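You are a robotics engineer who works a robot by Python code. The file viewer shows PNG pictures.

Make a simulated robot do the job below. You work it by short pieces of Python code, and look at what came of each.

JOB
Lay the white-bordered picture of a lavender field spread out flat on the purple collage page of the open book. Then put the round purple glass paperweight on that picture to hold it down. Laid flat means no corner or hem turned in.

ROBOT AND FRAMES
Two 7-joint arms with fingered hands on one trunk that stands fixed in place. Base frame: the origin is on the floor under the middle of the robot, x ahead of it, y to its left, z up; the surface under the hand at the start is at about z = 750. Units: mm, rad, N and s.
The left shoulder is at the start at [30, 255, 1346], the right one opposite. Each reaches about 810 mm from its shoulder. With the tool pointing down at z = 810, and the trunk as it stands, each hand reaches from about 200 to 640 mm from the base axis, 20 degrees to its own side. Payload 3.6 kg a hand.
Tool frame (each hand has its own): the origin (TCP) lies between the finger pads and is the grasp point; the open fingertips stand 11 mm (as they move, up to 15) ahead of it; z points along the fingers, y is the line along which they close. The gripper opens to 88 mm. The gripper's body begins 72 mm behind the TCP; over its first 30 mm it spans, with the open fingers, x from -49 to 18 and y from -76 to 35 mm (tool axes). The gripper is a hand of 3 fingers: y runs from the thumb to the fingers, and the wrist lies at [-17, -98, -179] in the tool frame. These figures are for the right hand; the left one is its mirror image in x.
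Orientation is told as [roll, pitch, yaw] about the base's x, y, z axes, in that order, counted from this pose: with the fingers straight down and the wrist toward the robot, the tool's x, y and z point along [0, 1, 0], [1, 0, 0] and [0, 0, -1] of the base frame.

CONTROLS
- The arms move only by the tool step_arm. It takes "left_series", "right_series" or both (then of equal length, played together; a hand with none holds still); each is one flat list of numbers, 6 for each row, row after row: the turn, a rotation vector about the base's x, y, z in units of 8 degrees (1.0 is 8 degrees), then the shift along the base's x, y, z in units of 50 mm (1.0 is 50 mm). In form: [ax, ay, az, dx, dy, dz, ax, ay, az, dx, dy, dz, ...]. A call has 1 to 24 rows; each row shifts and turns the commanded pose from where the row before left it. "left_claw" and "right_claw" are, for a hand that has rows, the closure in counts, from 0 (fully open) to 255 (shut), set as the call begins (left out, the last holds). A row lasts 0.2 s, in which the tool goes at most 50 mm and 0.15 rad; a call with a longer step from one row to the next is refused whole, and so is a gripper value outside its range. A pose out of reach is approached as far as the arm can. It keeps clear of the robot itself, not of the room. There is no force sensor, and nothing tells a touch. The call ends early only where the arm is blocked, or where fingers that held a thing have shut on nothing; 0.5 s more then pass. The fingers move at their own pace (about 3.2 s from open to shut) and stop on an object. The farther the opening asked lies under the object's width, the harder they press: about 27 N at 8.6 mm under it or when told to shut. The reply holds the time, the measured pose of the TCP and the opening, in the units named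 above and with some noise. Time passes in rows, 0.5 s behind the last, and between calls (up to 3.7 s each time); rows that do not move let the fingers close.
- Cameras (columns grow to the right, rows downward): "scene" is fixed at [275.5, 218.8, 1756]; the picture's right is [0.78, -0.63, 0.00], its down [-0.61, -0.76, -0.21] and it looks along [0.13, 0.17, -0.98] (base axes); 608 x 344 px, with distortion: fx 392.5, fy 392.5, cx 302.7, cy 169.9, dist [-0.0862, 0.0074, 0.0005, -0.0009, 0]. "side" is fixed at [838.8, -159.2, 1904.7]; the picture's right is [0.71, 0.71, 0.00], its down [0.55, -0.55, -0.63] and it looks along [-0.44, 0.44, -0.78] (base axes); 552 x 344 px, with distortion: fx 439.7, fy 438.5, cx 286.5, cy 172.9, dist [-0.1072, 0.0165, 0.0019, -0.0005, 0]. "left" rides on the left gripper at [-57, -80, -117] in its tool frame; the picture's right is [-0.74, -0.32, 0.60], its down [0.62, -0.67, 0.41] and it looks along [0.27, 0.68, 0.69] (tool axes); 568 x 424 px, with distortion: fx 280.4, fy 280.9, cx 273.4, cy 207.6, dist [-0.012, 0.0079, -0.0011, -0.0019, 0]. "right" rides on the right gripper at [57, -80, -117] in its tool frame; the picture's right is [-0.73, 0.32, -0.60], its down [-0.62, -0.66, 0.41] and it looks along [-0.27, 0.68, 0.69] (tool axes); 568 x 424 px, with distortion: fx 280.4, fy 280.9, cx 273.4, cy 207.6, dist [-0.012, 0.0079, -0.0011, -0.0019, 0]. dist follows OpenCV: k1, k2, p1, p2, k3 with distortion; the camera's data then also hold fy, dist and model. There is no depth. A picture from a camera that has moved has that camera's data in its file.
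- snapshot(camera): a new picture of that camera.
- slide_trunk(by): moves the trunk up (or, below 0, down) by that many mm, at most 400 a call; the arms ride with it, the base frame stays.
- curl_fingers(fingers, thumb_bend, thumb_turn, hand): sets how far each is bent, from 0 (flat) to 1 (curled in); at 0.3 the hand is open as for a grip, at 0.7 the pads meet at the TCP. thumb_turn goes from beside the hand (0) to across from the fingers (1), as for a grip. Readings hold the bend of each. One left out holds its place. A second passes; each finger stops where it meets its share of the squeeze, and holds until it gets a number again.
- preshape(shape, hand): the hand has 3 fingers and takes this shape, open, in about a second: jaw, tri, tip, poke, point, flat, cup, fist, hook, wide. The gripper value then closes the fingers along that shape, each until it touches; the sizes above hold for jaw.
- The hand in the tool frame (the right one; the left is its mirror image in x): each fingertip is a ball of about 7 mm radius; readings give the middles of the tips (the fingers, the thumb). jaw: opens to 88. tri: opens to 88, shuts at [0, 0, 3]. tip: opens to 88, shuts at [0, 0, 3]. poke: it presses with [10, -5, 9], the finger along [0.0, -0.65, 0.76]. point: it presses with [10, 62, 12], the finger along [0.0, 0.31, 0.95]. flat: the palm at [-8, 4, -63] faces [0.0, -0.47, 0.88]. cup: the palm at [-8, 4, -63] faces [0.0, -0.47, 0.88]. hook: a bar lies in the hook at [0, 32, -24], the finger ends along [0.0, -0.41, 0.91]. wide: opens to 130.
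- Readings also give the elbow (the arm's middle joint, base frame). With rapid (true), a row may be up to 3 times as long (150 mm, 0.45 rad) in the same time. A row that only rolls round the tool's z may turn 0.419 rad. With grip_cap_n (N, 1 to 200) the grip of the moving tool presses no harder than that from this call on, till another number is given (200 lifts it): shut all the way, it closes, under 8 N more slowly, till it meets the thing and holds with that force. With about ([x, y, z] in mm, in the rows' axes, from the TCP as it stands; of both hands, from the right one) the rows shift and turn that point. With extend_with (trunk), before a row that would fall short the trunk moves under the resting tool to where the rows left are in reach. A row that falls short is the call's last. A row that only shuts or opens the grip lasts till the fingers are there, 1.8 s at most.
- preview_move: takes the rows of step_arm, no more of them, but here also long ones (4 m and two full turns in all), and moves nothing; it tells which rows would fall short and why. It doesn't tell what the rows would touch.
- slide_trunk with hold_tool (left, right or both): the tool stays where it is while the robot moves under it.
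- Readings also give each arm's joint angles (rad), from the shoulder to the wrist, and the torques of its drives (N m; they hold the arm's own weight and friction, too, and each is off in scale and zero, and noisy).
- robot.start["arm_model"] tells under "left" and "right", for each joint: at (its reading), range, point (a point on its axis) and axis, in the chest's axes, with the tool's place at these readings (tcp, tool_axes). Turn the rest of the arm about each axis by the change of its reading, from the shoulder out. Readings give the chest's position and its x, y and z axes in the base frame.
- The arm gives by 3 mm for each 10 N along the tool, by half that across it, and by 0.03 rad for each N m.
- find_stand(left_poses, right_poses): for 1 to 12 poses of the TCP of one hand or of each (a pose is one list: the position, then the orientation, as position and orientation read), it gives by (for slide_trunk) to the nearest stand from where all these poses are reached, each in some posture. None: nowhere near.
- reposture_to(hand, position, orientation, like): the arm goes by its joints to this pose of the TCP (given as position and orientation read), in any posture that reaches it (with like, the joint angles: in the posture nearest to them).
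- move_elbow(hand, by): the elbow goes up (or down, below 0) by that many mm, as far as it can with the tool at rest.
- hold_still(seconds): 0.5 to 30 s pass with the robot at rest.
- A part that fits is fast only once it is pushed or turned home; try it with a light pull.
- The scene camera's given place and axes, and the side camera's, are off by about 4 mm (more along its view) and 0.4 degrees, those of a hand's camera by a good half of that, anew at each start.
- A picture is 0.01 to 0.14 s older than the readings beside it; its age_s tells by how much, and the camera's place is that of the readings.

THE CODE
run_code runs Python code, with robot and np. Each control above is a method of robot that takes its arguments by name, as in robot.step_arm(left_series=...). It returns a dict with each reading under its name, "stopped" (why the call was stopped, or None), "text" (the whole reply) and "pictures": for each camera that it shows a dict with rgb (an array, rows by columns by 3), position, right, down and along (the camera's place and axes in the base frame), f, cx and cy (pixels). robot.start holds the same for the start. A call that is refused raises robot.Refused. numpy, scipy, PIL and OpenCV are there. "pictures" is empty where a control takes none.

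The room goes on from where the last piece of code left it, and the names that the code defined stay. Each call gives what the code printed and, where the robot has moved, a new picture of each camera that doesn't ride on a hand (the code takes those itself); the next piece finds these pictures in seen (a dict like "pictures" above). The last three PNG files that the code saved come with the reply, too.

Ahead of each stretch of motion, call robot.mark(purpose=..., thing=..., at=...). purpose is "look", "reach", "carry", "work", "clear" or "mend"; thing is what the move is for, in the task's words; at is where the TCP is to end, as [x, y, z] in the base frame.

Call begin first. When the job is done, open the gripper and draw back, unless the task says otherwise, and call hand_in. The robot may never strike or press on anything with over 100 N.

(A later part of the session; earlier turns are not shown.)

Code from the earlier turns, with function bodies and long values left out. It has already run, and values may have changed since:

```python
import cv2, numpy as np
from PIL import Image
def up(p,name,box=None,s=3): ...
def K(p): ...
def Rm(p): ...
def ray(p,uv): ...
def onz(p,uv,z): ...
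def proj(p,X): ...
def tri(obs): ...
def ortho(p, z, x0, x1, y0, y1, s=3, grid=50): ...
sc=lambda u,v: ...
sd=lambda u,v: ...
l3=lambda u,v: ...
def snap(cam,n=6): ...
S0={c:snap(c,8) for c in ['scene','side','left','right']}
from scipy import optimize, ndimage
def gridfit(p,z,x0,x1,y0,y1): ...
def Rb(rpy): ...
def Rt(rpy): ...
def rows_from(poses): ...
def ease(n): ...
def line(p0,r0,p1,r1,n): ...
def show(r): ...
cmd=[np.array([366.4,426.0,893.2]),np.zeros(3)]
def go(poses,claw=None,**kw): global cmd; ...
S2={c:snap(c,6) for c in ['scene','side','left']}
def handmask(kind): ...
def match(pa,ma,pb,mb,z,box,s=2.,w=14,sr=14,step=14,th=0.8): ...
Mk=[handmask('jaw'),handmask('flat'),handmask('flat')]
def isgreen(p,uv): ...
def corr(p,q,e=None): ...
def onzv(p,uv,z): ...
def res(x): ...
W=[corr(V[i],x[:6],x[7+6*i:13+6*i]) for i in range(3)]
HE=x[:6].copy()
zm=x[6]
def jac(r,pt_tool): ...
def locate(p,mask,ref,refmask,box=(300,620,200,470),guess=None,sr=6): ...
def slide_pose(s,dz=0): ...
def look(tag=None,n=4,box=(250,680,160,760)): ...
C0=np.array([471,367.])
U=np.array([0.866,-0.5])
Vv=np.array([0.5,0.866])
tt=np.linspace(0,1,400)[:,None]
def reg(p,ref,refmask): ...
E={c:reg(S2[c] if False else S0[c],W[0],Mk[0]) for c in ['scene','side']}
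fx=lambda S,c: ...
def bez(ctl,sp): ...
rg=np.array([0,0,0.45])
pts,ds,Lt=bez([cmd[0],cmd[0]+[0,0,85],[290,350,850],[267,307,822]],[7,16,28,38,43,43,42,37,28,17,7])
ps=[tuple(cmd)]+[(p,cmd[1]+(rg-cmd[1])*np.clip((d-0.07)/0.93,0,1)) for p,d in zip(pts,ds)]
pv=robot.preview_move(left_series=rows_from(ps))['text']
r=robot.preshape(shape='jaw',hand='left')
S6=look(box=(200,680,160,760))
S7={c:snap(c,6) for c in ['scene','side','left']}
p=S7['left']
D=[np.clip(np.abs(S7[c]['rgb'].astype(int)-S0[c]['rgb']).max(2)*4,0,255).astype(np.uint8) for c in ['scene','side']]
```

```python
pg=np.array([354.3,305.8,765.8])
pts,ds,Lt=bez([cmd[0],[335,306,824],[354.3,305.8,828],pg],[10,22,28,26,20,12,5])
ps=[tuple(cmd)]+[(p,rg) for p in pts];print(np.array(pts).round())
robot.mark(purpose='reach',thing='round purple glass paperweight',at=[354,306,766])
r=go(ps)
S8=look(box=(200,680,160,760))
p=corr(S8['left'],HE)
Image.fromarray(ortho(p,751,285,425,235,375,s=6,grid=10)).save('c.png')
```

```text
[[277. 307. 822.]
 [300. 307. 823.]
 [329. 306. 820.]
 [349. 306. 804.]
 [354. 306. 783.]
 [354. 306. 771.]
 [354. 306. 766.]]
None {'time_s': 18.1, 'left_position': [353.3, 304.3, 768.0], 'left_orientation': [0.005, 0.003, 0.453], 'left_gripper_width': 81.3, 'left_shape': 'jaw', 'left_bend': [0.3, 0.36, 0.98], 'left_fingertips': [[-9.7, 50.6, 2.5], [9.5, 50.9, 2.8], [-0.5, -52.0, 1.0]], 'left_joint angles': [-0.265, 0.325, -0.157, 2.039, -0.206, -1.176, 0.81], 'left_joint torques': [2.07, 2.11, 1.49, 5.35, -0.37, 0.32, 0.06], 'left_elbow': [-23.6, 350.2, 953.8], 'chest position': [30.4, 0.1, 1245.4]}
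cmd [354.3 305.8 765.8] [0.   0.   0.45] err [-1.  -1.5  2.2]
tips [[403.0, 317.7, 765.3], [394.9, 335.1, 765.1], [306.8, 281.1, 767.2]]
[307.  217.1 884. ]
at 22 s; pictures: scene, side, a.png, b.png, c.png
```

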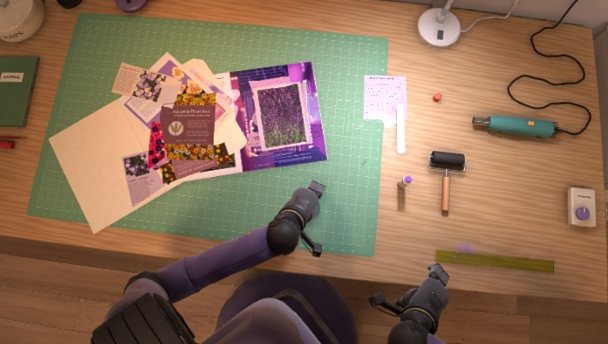

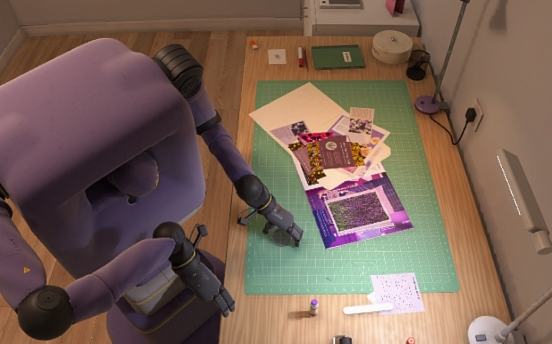

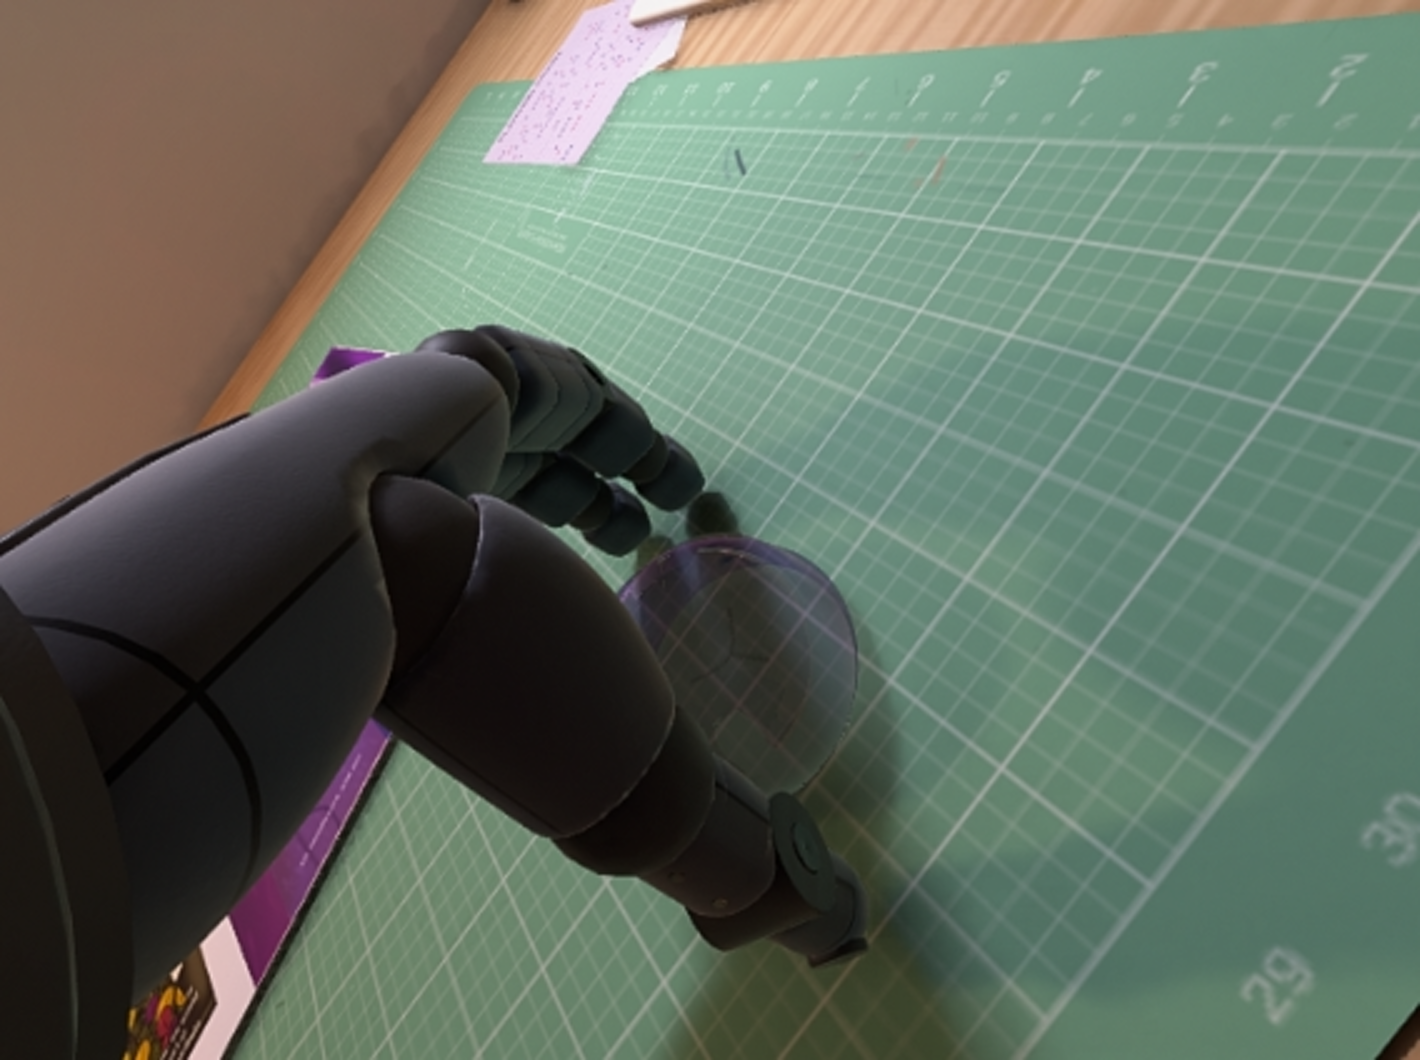

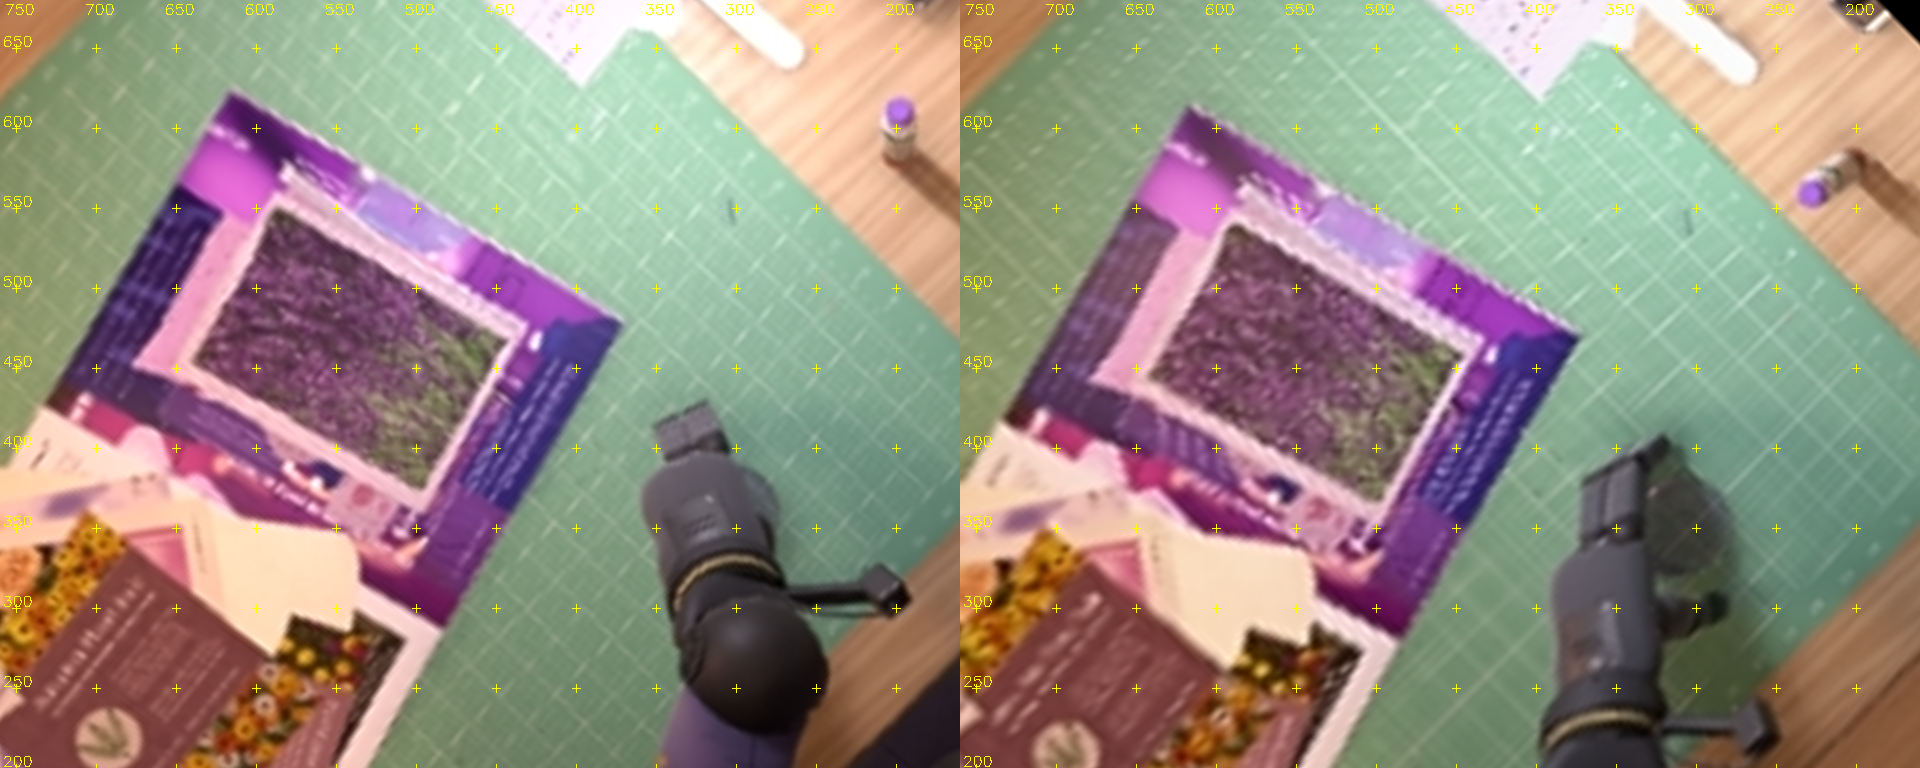

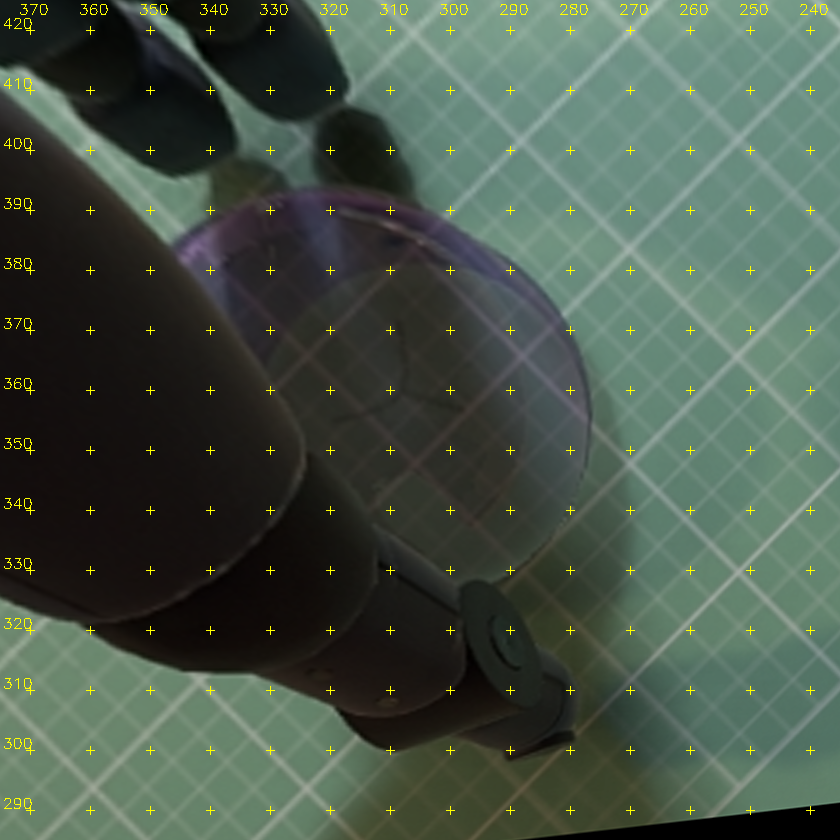

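```python
r=go([tuple(cmd)]*2,claw=255,grip_cap_n=15)
S9=look(box=(200,680,160,760))
Image.fromarray(np.hstack([ortho(fx(S9,c),zm+4,330,590,410,670,s=3.4,grid=20) for c in ['scene','side']])).save('b.png')
```

```text
None {'time_s': 26.1, 'left_position': [353.1, 304.2, 768.3], 'left_orientation': [0.005, 0.003, 0.453], 'left_gripper_width': 52.2, 'left_shape': 'jaw', 'left_bend': [0.47, 0.46, 0.99], 'left_fingertips': [[-10.4, 33.2, 2.9], [9.4, 33.5, 2.6], [-0.3, -35.7, 3.2]], 'left_joint angles': [-0.265, 0.325, -0.157, 2.04, -0.204, -1.176, 0.81], 'left_joint torques': [2.27, 2.44, 1.77, 5.12, -0.14, 0.1, -0.03], 'left_elbow': [-26.5, 349.1, 954.5], 'chest position': [30.4, 0.1, 1245.4]}
cmd [354.3 305.8 765.8] [0.   0.   0.45] err [-1.2 -1.6  2.5]
tips [[387.5, 309.4, 765.2], [379.1, 327.3, 765.6], [321.1, 288.3, 765.2]]
[307.  217.1 884.2]
at 26 s; pictures: scene, side, a.png, b.png
```

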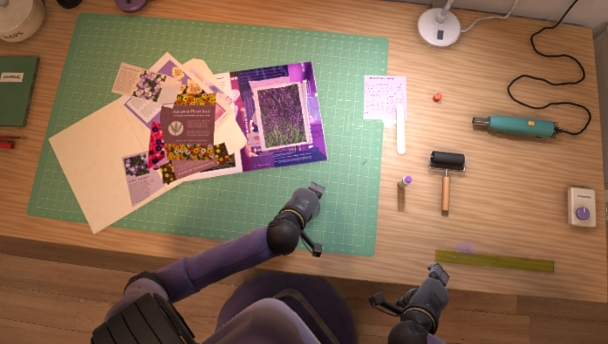

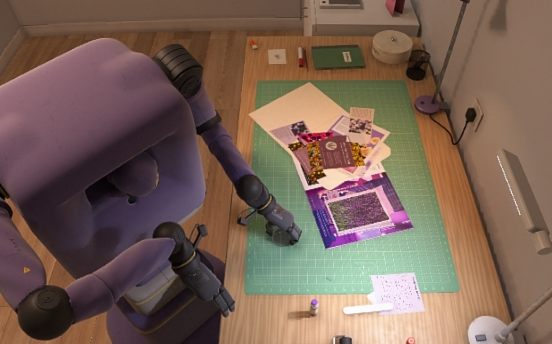

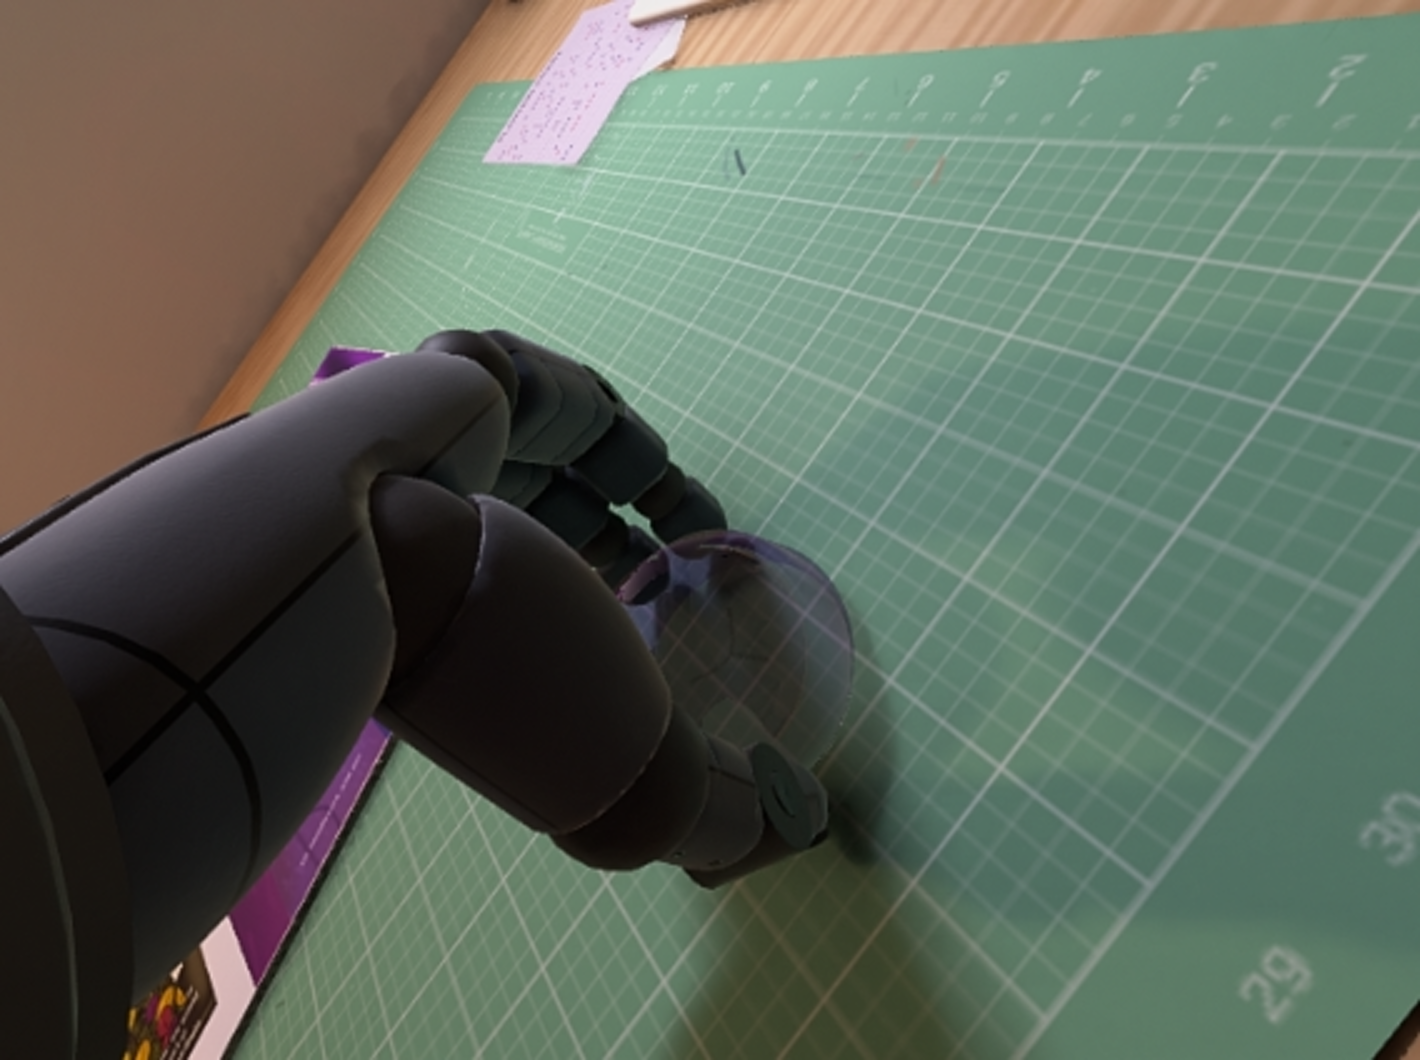

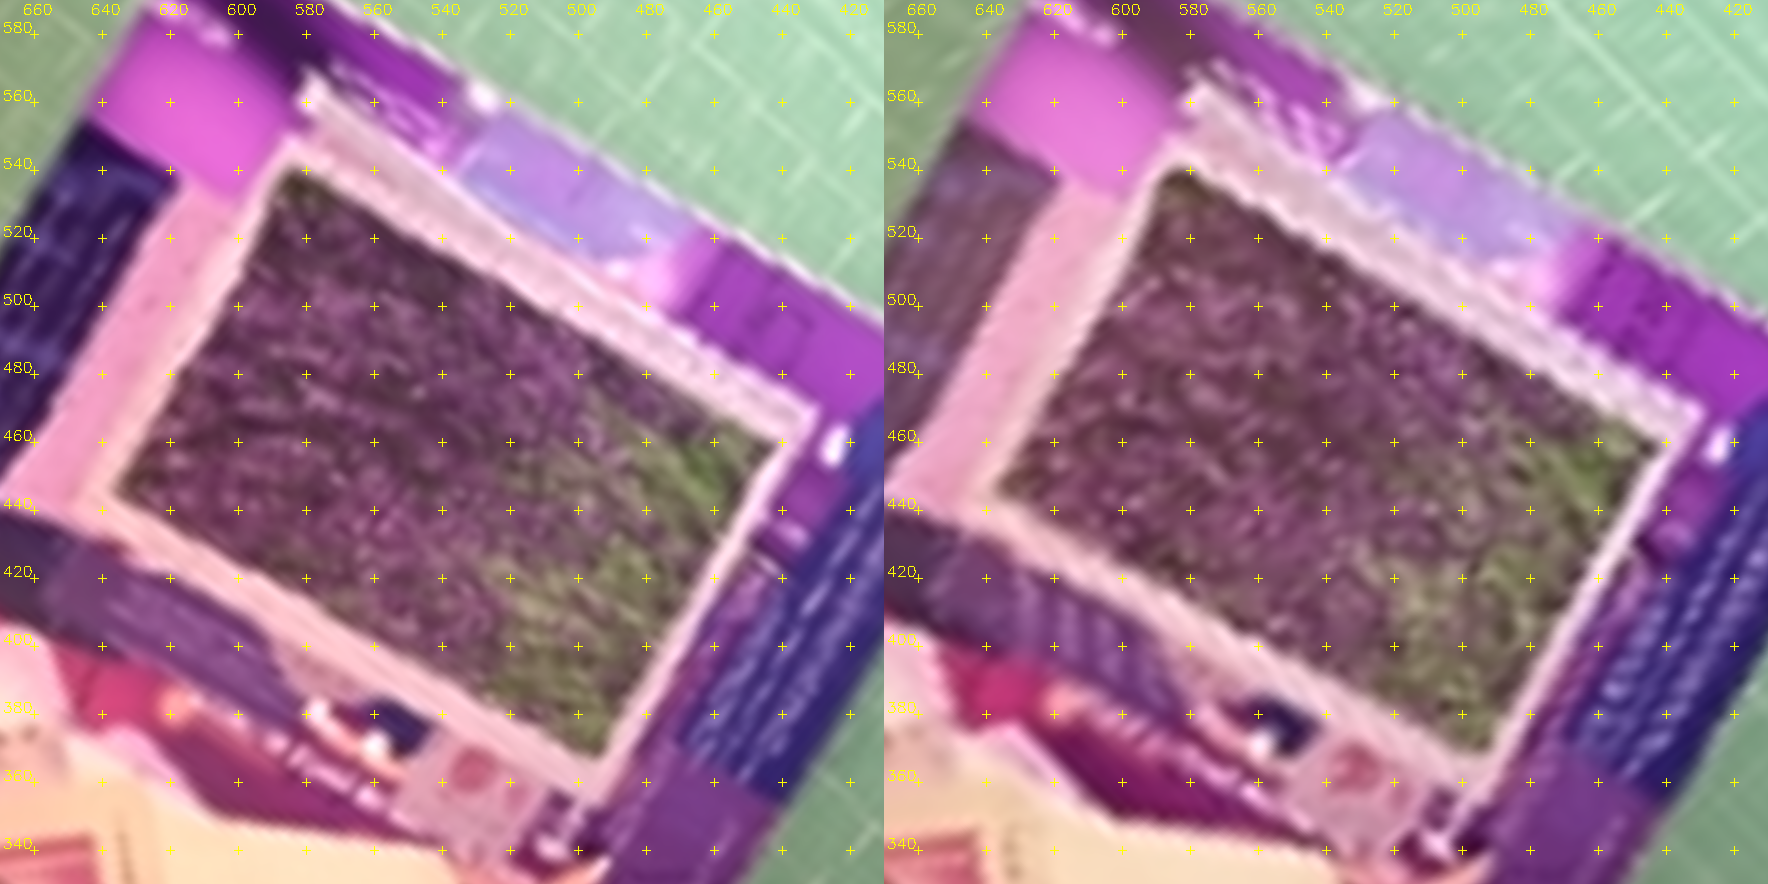

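```python
pe=np.array([454.,540.,769.8]);re_=np.array([0,0,0.62])
pv=robot.preview_move(left_series=rows_from([tuple(cmd),(cmd[0]+[3,8,28],rg)]+line(cmd[0]+[3,8,28],rg,pe+[0,0,25],re_,8)[1:]+[(pe,re_)]))['text'];print(pv)
robot.mark(purpose='carry',thing='round purple glass paperweight',at=[454,540,770])
r=go([tuple(cmd)]+[(pg+d,rg) for d in ([0,0,4],[0,0,12],[1,3,21],[4,9,27])])
S10={c:snap(c,4) for c in ['scene','side','left']}
up(np.hstack([S9['left']['rgb'][160:380,200:400],S10['left']['rgb'][160:380,200:400]]),'a.png',None,4.4)
```

```text
every row is in reach
left fingertips at the last pose, as now bent (base frame): [[486.0, 550.0, 768.0], [474.0, 566.0, 768.0], [425.0, 518.0, 768.0]]
None {'time_s': 27.3, 'left_position': [356.7, 314.0, 795.1], 'left_orientation': [0.005, 0.003, 0.453], 'left_gripper_width': 51.6, 'left_shape': 'jaw', 'left_bend': [0.47, 0.46, 0.99], 'left_fingertips': [[-10.4, 33.2, 2.9], [9.4, 33.5, 2.6], [-0.3, -35.7, 3.2]], 'left_joint angles': [-0.253, 0.351, -0.126, 2.119, -0.152, -1.258, 0.775], 'left_joint torques': [3.2, 3.17, 2.31, 6.01, -0.35, 0.38, 0.02], 'left_elbow': [-19.5, 357.9, 956.8], 'chest position': [30.5, 0.4, 1246.4]}
cmd [358.3 314.8 792.8] [0.   0.   0.45] err [-1.6 -0.8  2.3]
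tips [[391.1, 319.2, 792.0], [382.7, 337.1, 792.4], [324.7, 298.1, 792.0]]
at 27 s; pictures: scene, side, a.png
```

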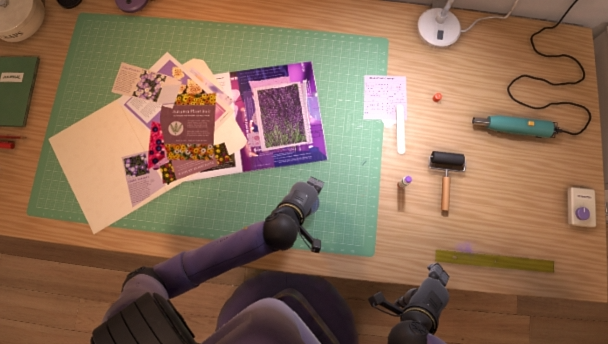

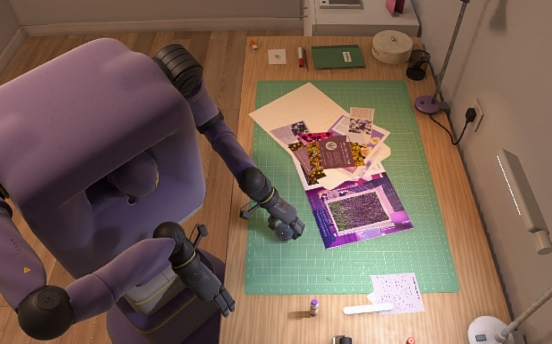

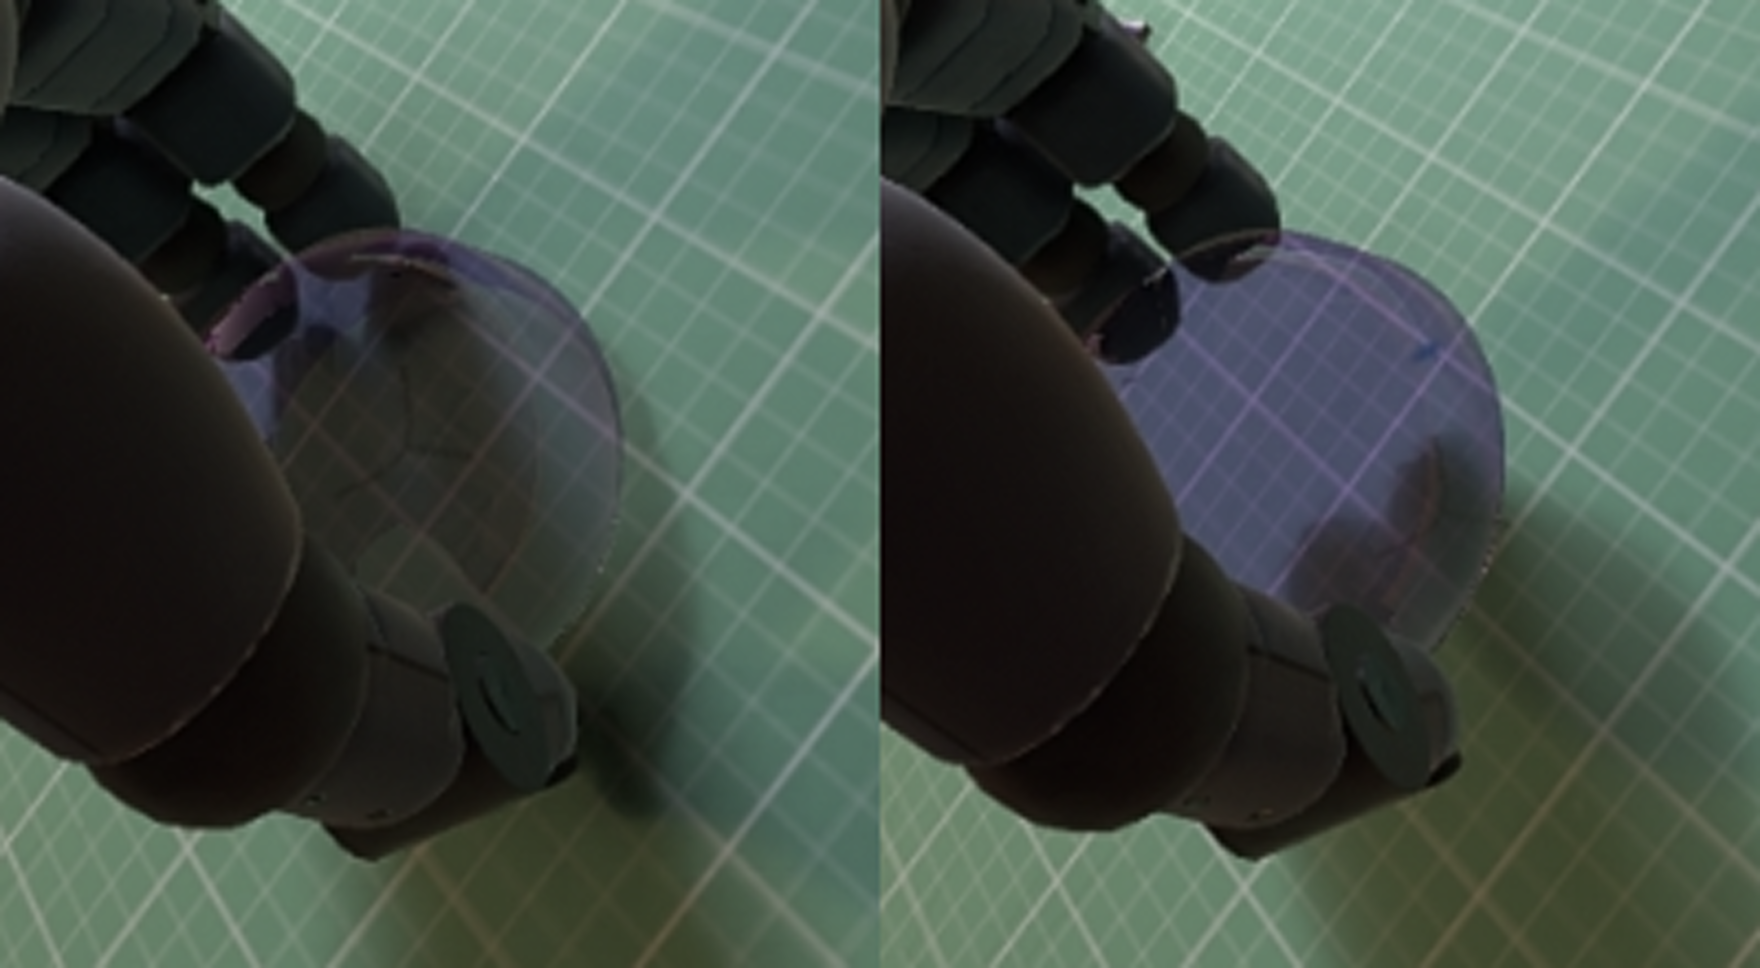

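```python
pe=np.array([454.,540.,769.3])
pts,ds,Lt=bez([cmd[0],[400,412,812],[454,540,822],pe+[0,0,6]],[10,22,33,38,38,37,32,24,16,10])
ps=[tuple(cmd)]+[(p,rg+(re_-rg)*min(1,d/0.95)) for p,d in zip(pts,ds)]+[(pe+[0,0,2],re_),(pe,re_)]
print(Lt,np.array(pts).round())
r=go(ps)
S11=look()
up(np.hstack([S[ 'left']['rgb'][160:380,200:400] for S in (S10,S11)]),'c.png',None,4.4)
```

```text
259.9295135204252 [[362. 324. 795.]
 [371. 344. 798.]
 [384. 374. 803.]
 [398. 409. 807.]
 [413. 444. 809.]
 [428. 478. 808.]
 [440. 507. 804.]
 [449. 527. 796.]
 [453. 538. 785.]
 [454. 540. 775.]]
None {'time_s': 29.8, 'left_position': [453.9, 541.2, 771.5], 'left_orientation': [0.001, -0.001, 0.615], 'left_gripper_width': 51.6, 'left_shape': 'jaw', 'left_bend': [0.47, 0.46, 0.99], 'left_fingertips': [[-10.4, 33.2, 2.9], [9.4, 33.5, 2.6], [-0.3, -35.7, 3.2]], 'left_joint angles': [0.087, 0.599, 0.103, 1.428, 0.264, -0.953, 0.564], 'left_joint torques': [6.37, 7.04, 3.63, 3.87, -0.21, 0.41, 0.05], 'left_elbow': [79.8, 428.2, 988.5], 'chest position': [30.4, 2.1, 1244.9]}
cmd [454.  540.  769.3] [0.   0.   0.62] err [-0.1  1.2  2.2]
tips [[487.0, 551.9, 768.6], [475.8, 568.2, 768.9], [424.9, 520.4, 768.3]]
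[420.4 446.4 887.8]
at 30 s; pictures: scene, side, a.png, b.png, c.png
```

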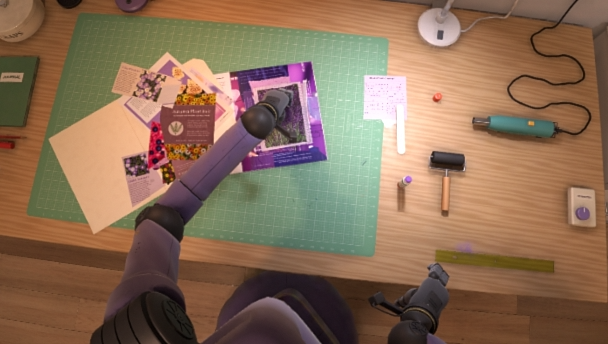

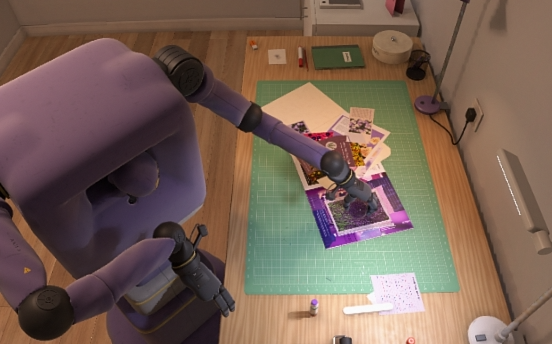

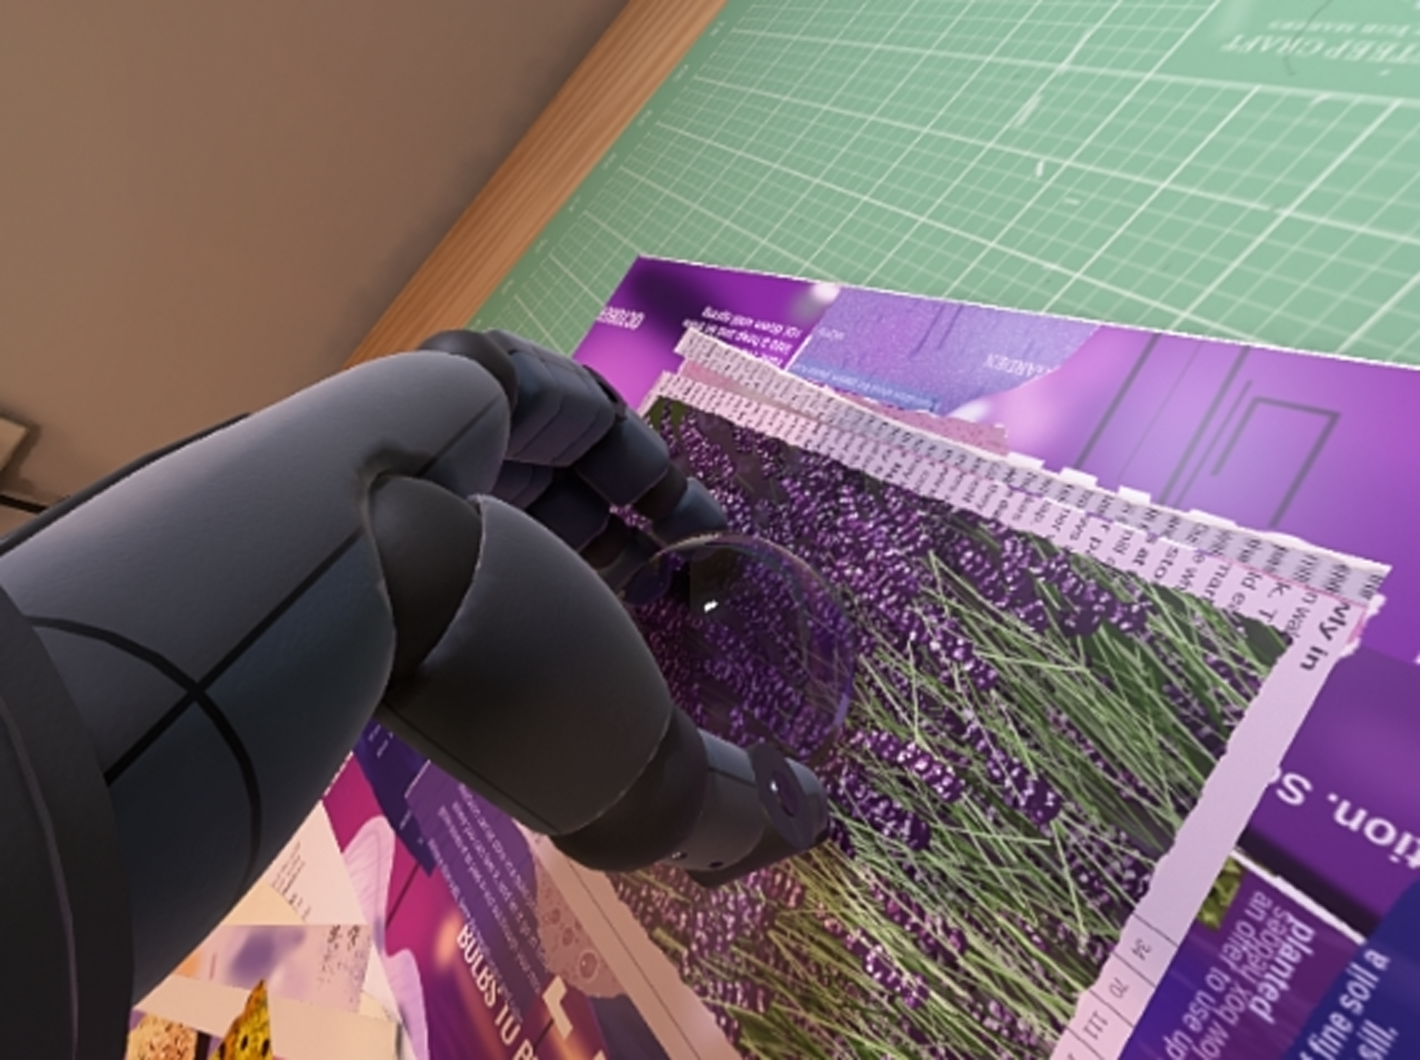

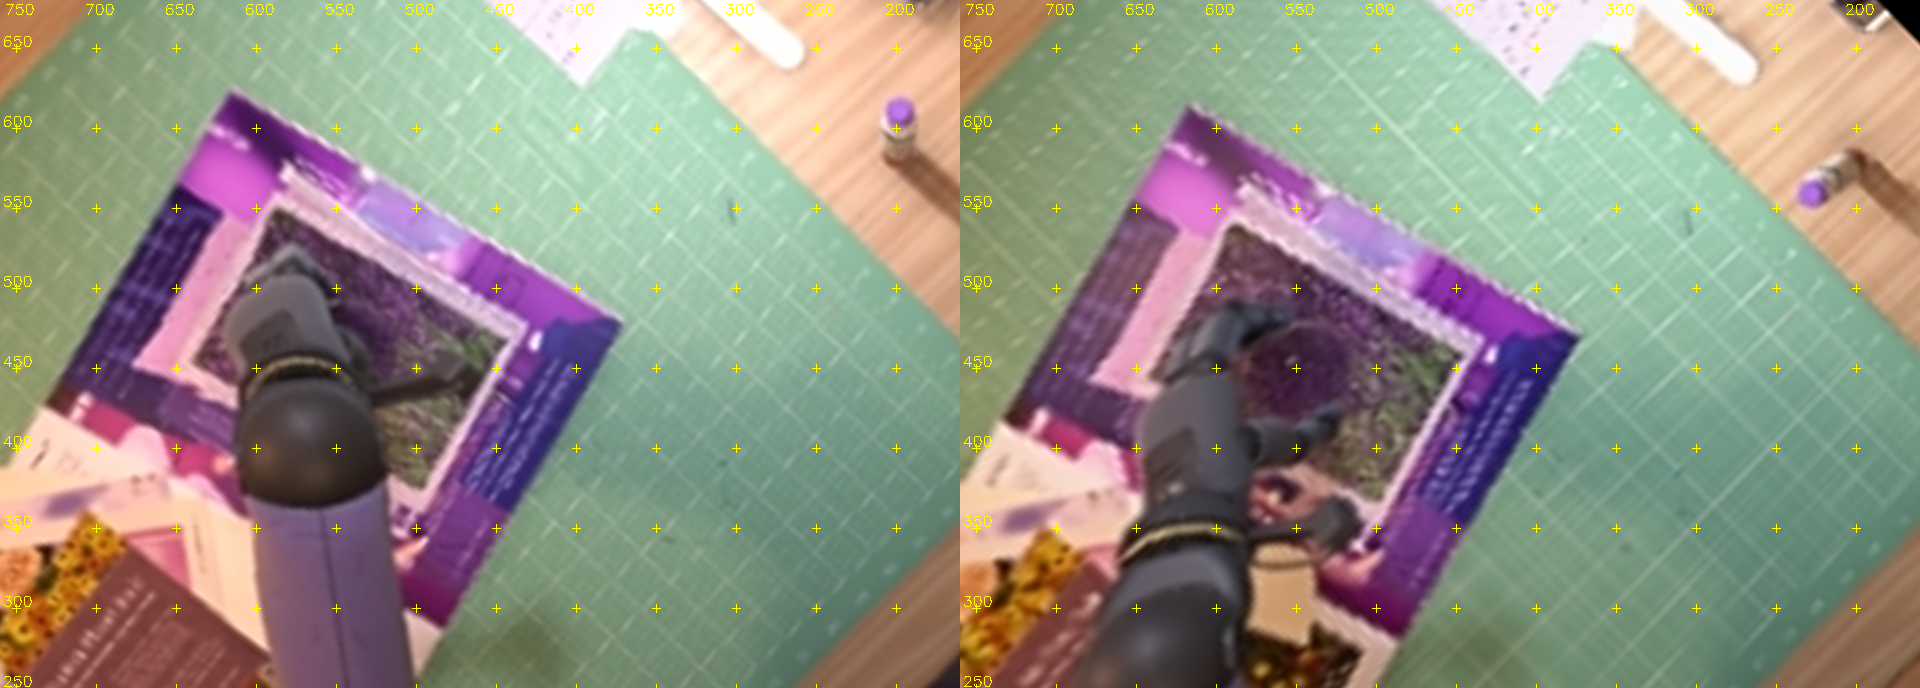

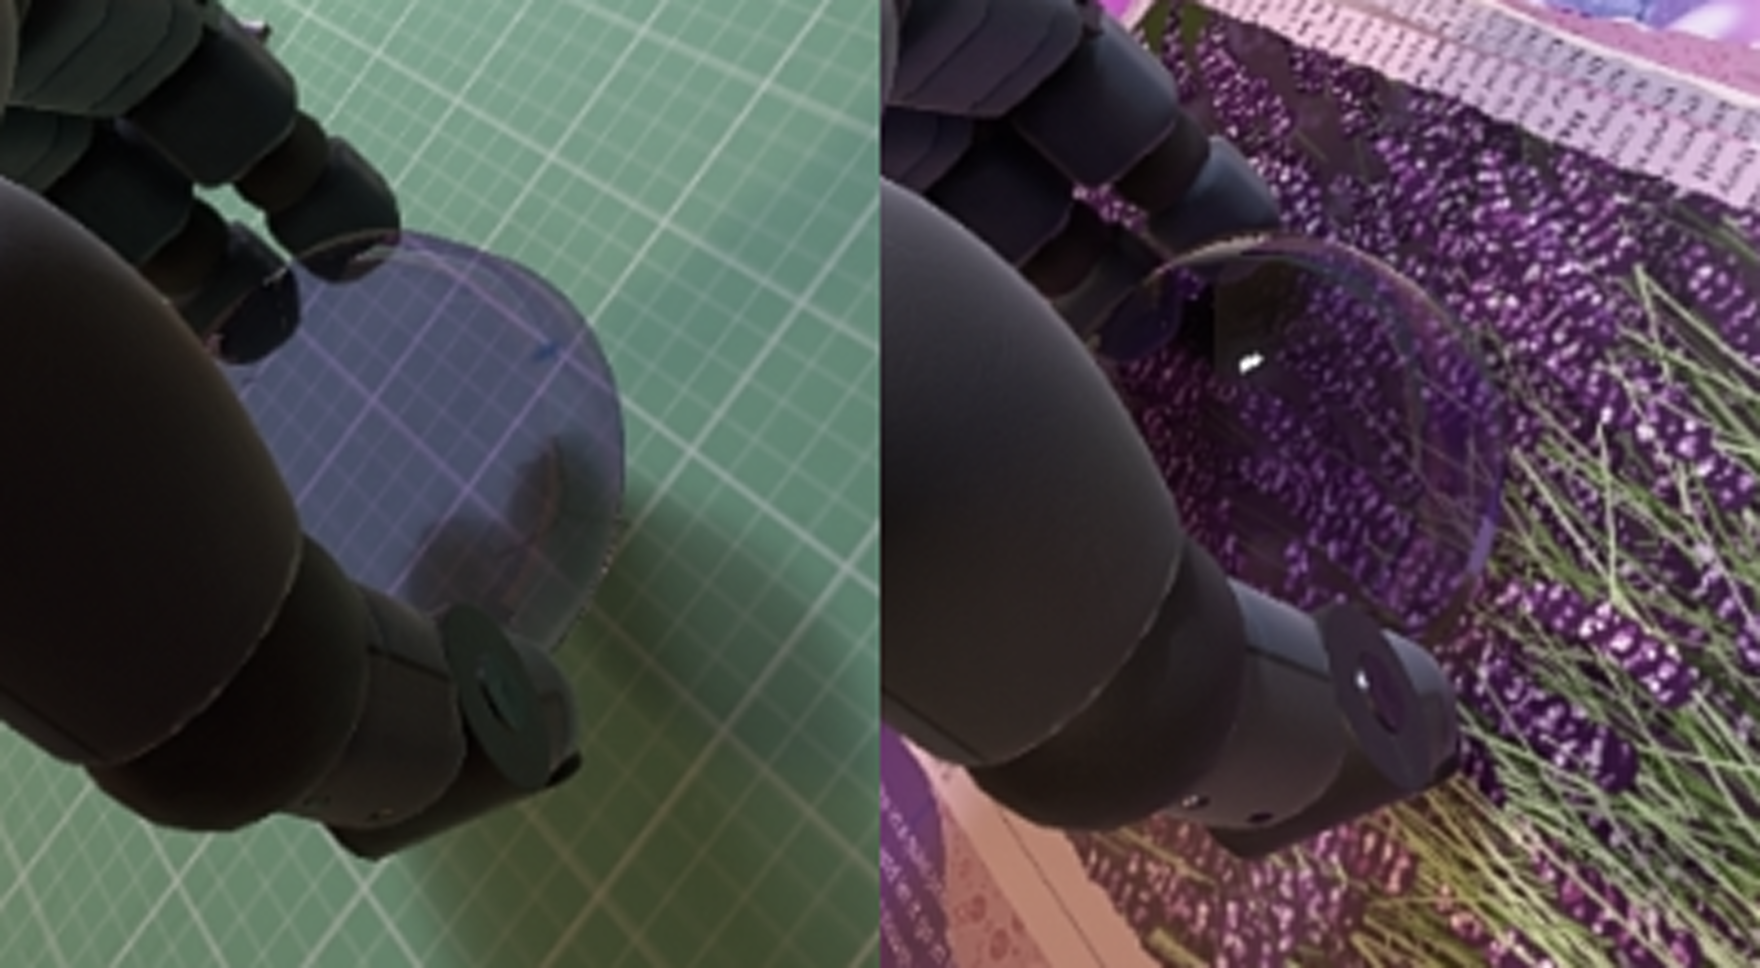

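```python
pf=np.array([345.,450.,900.])
robot.mark(purpose='clear',thing='round purple glass paperweight',at=[345,450,900])
r=go([tuple(cmd)]*2,claw=0)
assert r['left_gripper_width']>70
pts,ds,Lt=bez([cmd[0],cmd[0]+[0,0,85],[410,505,885],pf],[9,22,34,39,38,32,21,9])
r=go([tuple(cmd)]+[(p,re_) for p in pts])
S12=look(n=6)
Image.fromarray(np.hstack([ortho(fx(S12,c),zm+4,270,630,355,740,s=2.4,grid=0) for c in ['scene','side']])).save('b.png')
D=[np.clip(np.abs(S12[c]['rgb'].astype(int)-S2[c]['rgb']).max(2)*4,0,255).astype(np.uint8) for c in ['scene','side']]
up(np.hstack(D),'c.png',None,1.6)
```

```text
None {'time_s': 31.2, 'left_position': [453.2, 541.4, 769.1], 'left_orientation': [0.0, -0.001, 0.617], 'left_gripper_width': 85.8, 'left_shape': 'jaw', 'left_bend': [0.3, 0.32, 0.97], 'left_fingertips': [[-10.1, 51.3, 3.4], [10.2, 51.2, 4.2], [0.5, -52.2, 1.0]], 'left_joint angles': [0.089, 0.597, 0.101, 1.419, 0.264, -0.948, 0.562], 'left_joint torques': [6.27, 7.97, 3.7, 4.71, -0.17, 0.37, 0.04], 'left_elbow': [82.9, 433.0, 990.4], 'chest position': [30.4, 2.1, 1244.8]}
cmd [454.  540.  769.3] [0.   0.   0.62] err [-0.8  1.4 -0.2]
tips [[500.9, 562.8, 765.8], [489.1, 579.3, 765.0], [410.3, 511.6, 768.0]]
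None {'time_s': 33.5, 'left_position': [342.7, 450.4, 900.9], 'left_orientation': [0.0, -0.002, 0.617], 'left_gripper_width': 85.9, 'left_shape': 'jaw', 'left_bend': [0.3, 0.32, 0.97], 'left_fingertips': [[-10.1, 51.3, 3.4], [10.2, 51.2, 4.2], [0.5, -52.2, 1.0]], 'left_joint angles': [-0.328, 0.606, 0.319, 2.283, 0.265, -1.45, 0.752], 'left_joint torques': [2.5, 6.48, 3.96, 4.29, -0.23, 0.23, 0.01], 'left_elbow': [-24.4, 440.5, 1002.4], 'chest position': [29.5, 1.7, 1246.9]}
cmd [345. 450. 900.] [0.   0.   0.62] err [-2.3  0.4  0.9]
tips [[390.4, 471.8, 897.6], [378.6, 488.3, 896.8], [299.8, 420.6, 899.8]]
[ 312.5  356.7 1017.5]
at 39 s; pictures: scene, side, a.png, b.png, c.png
```

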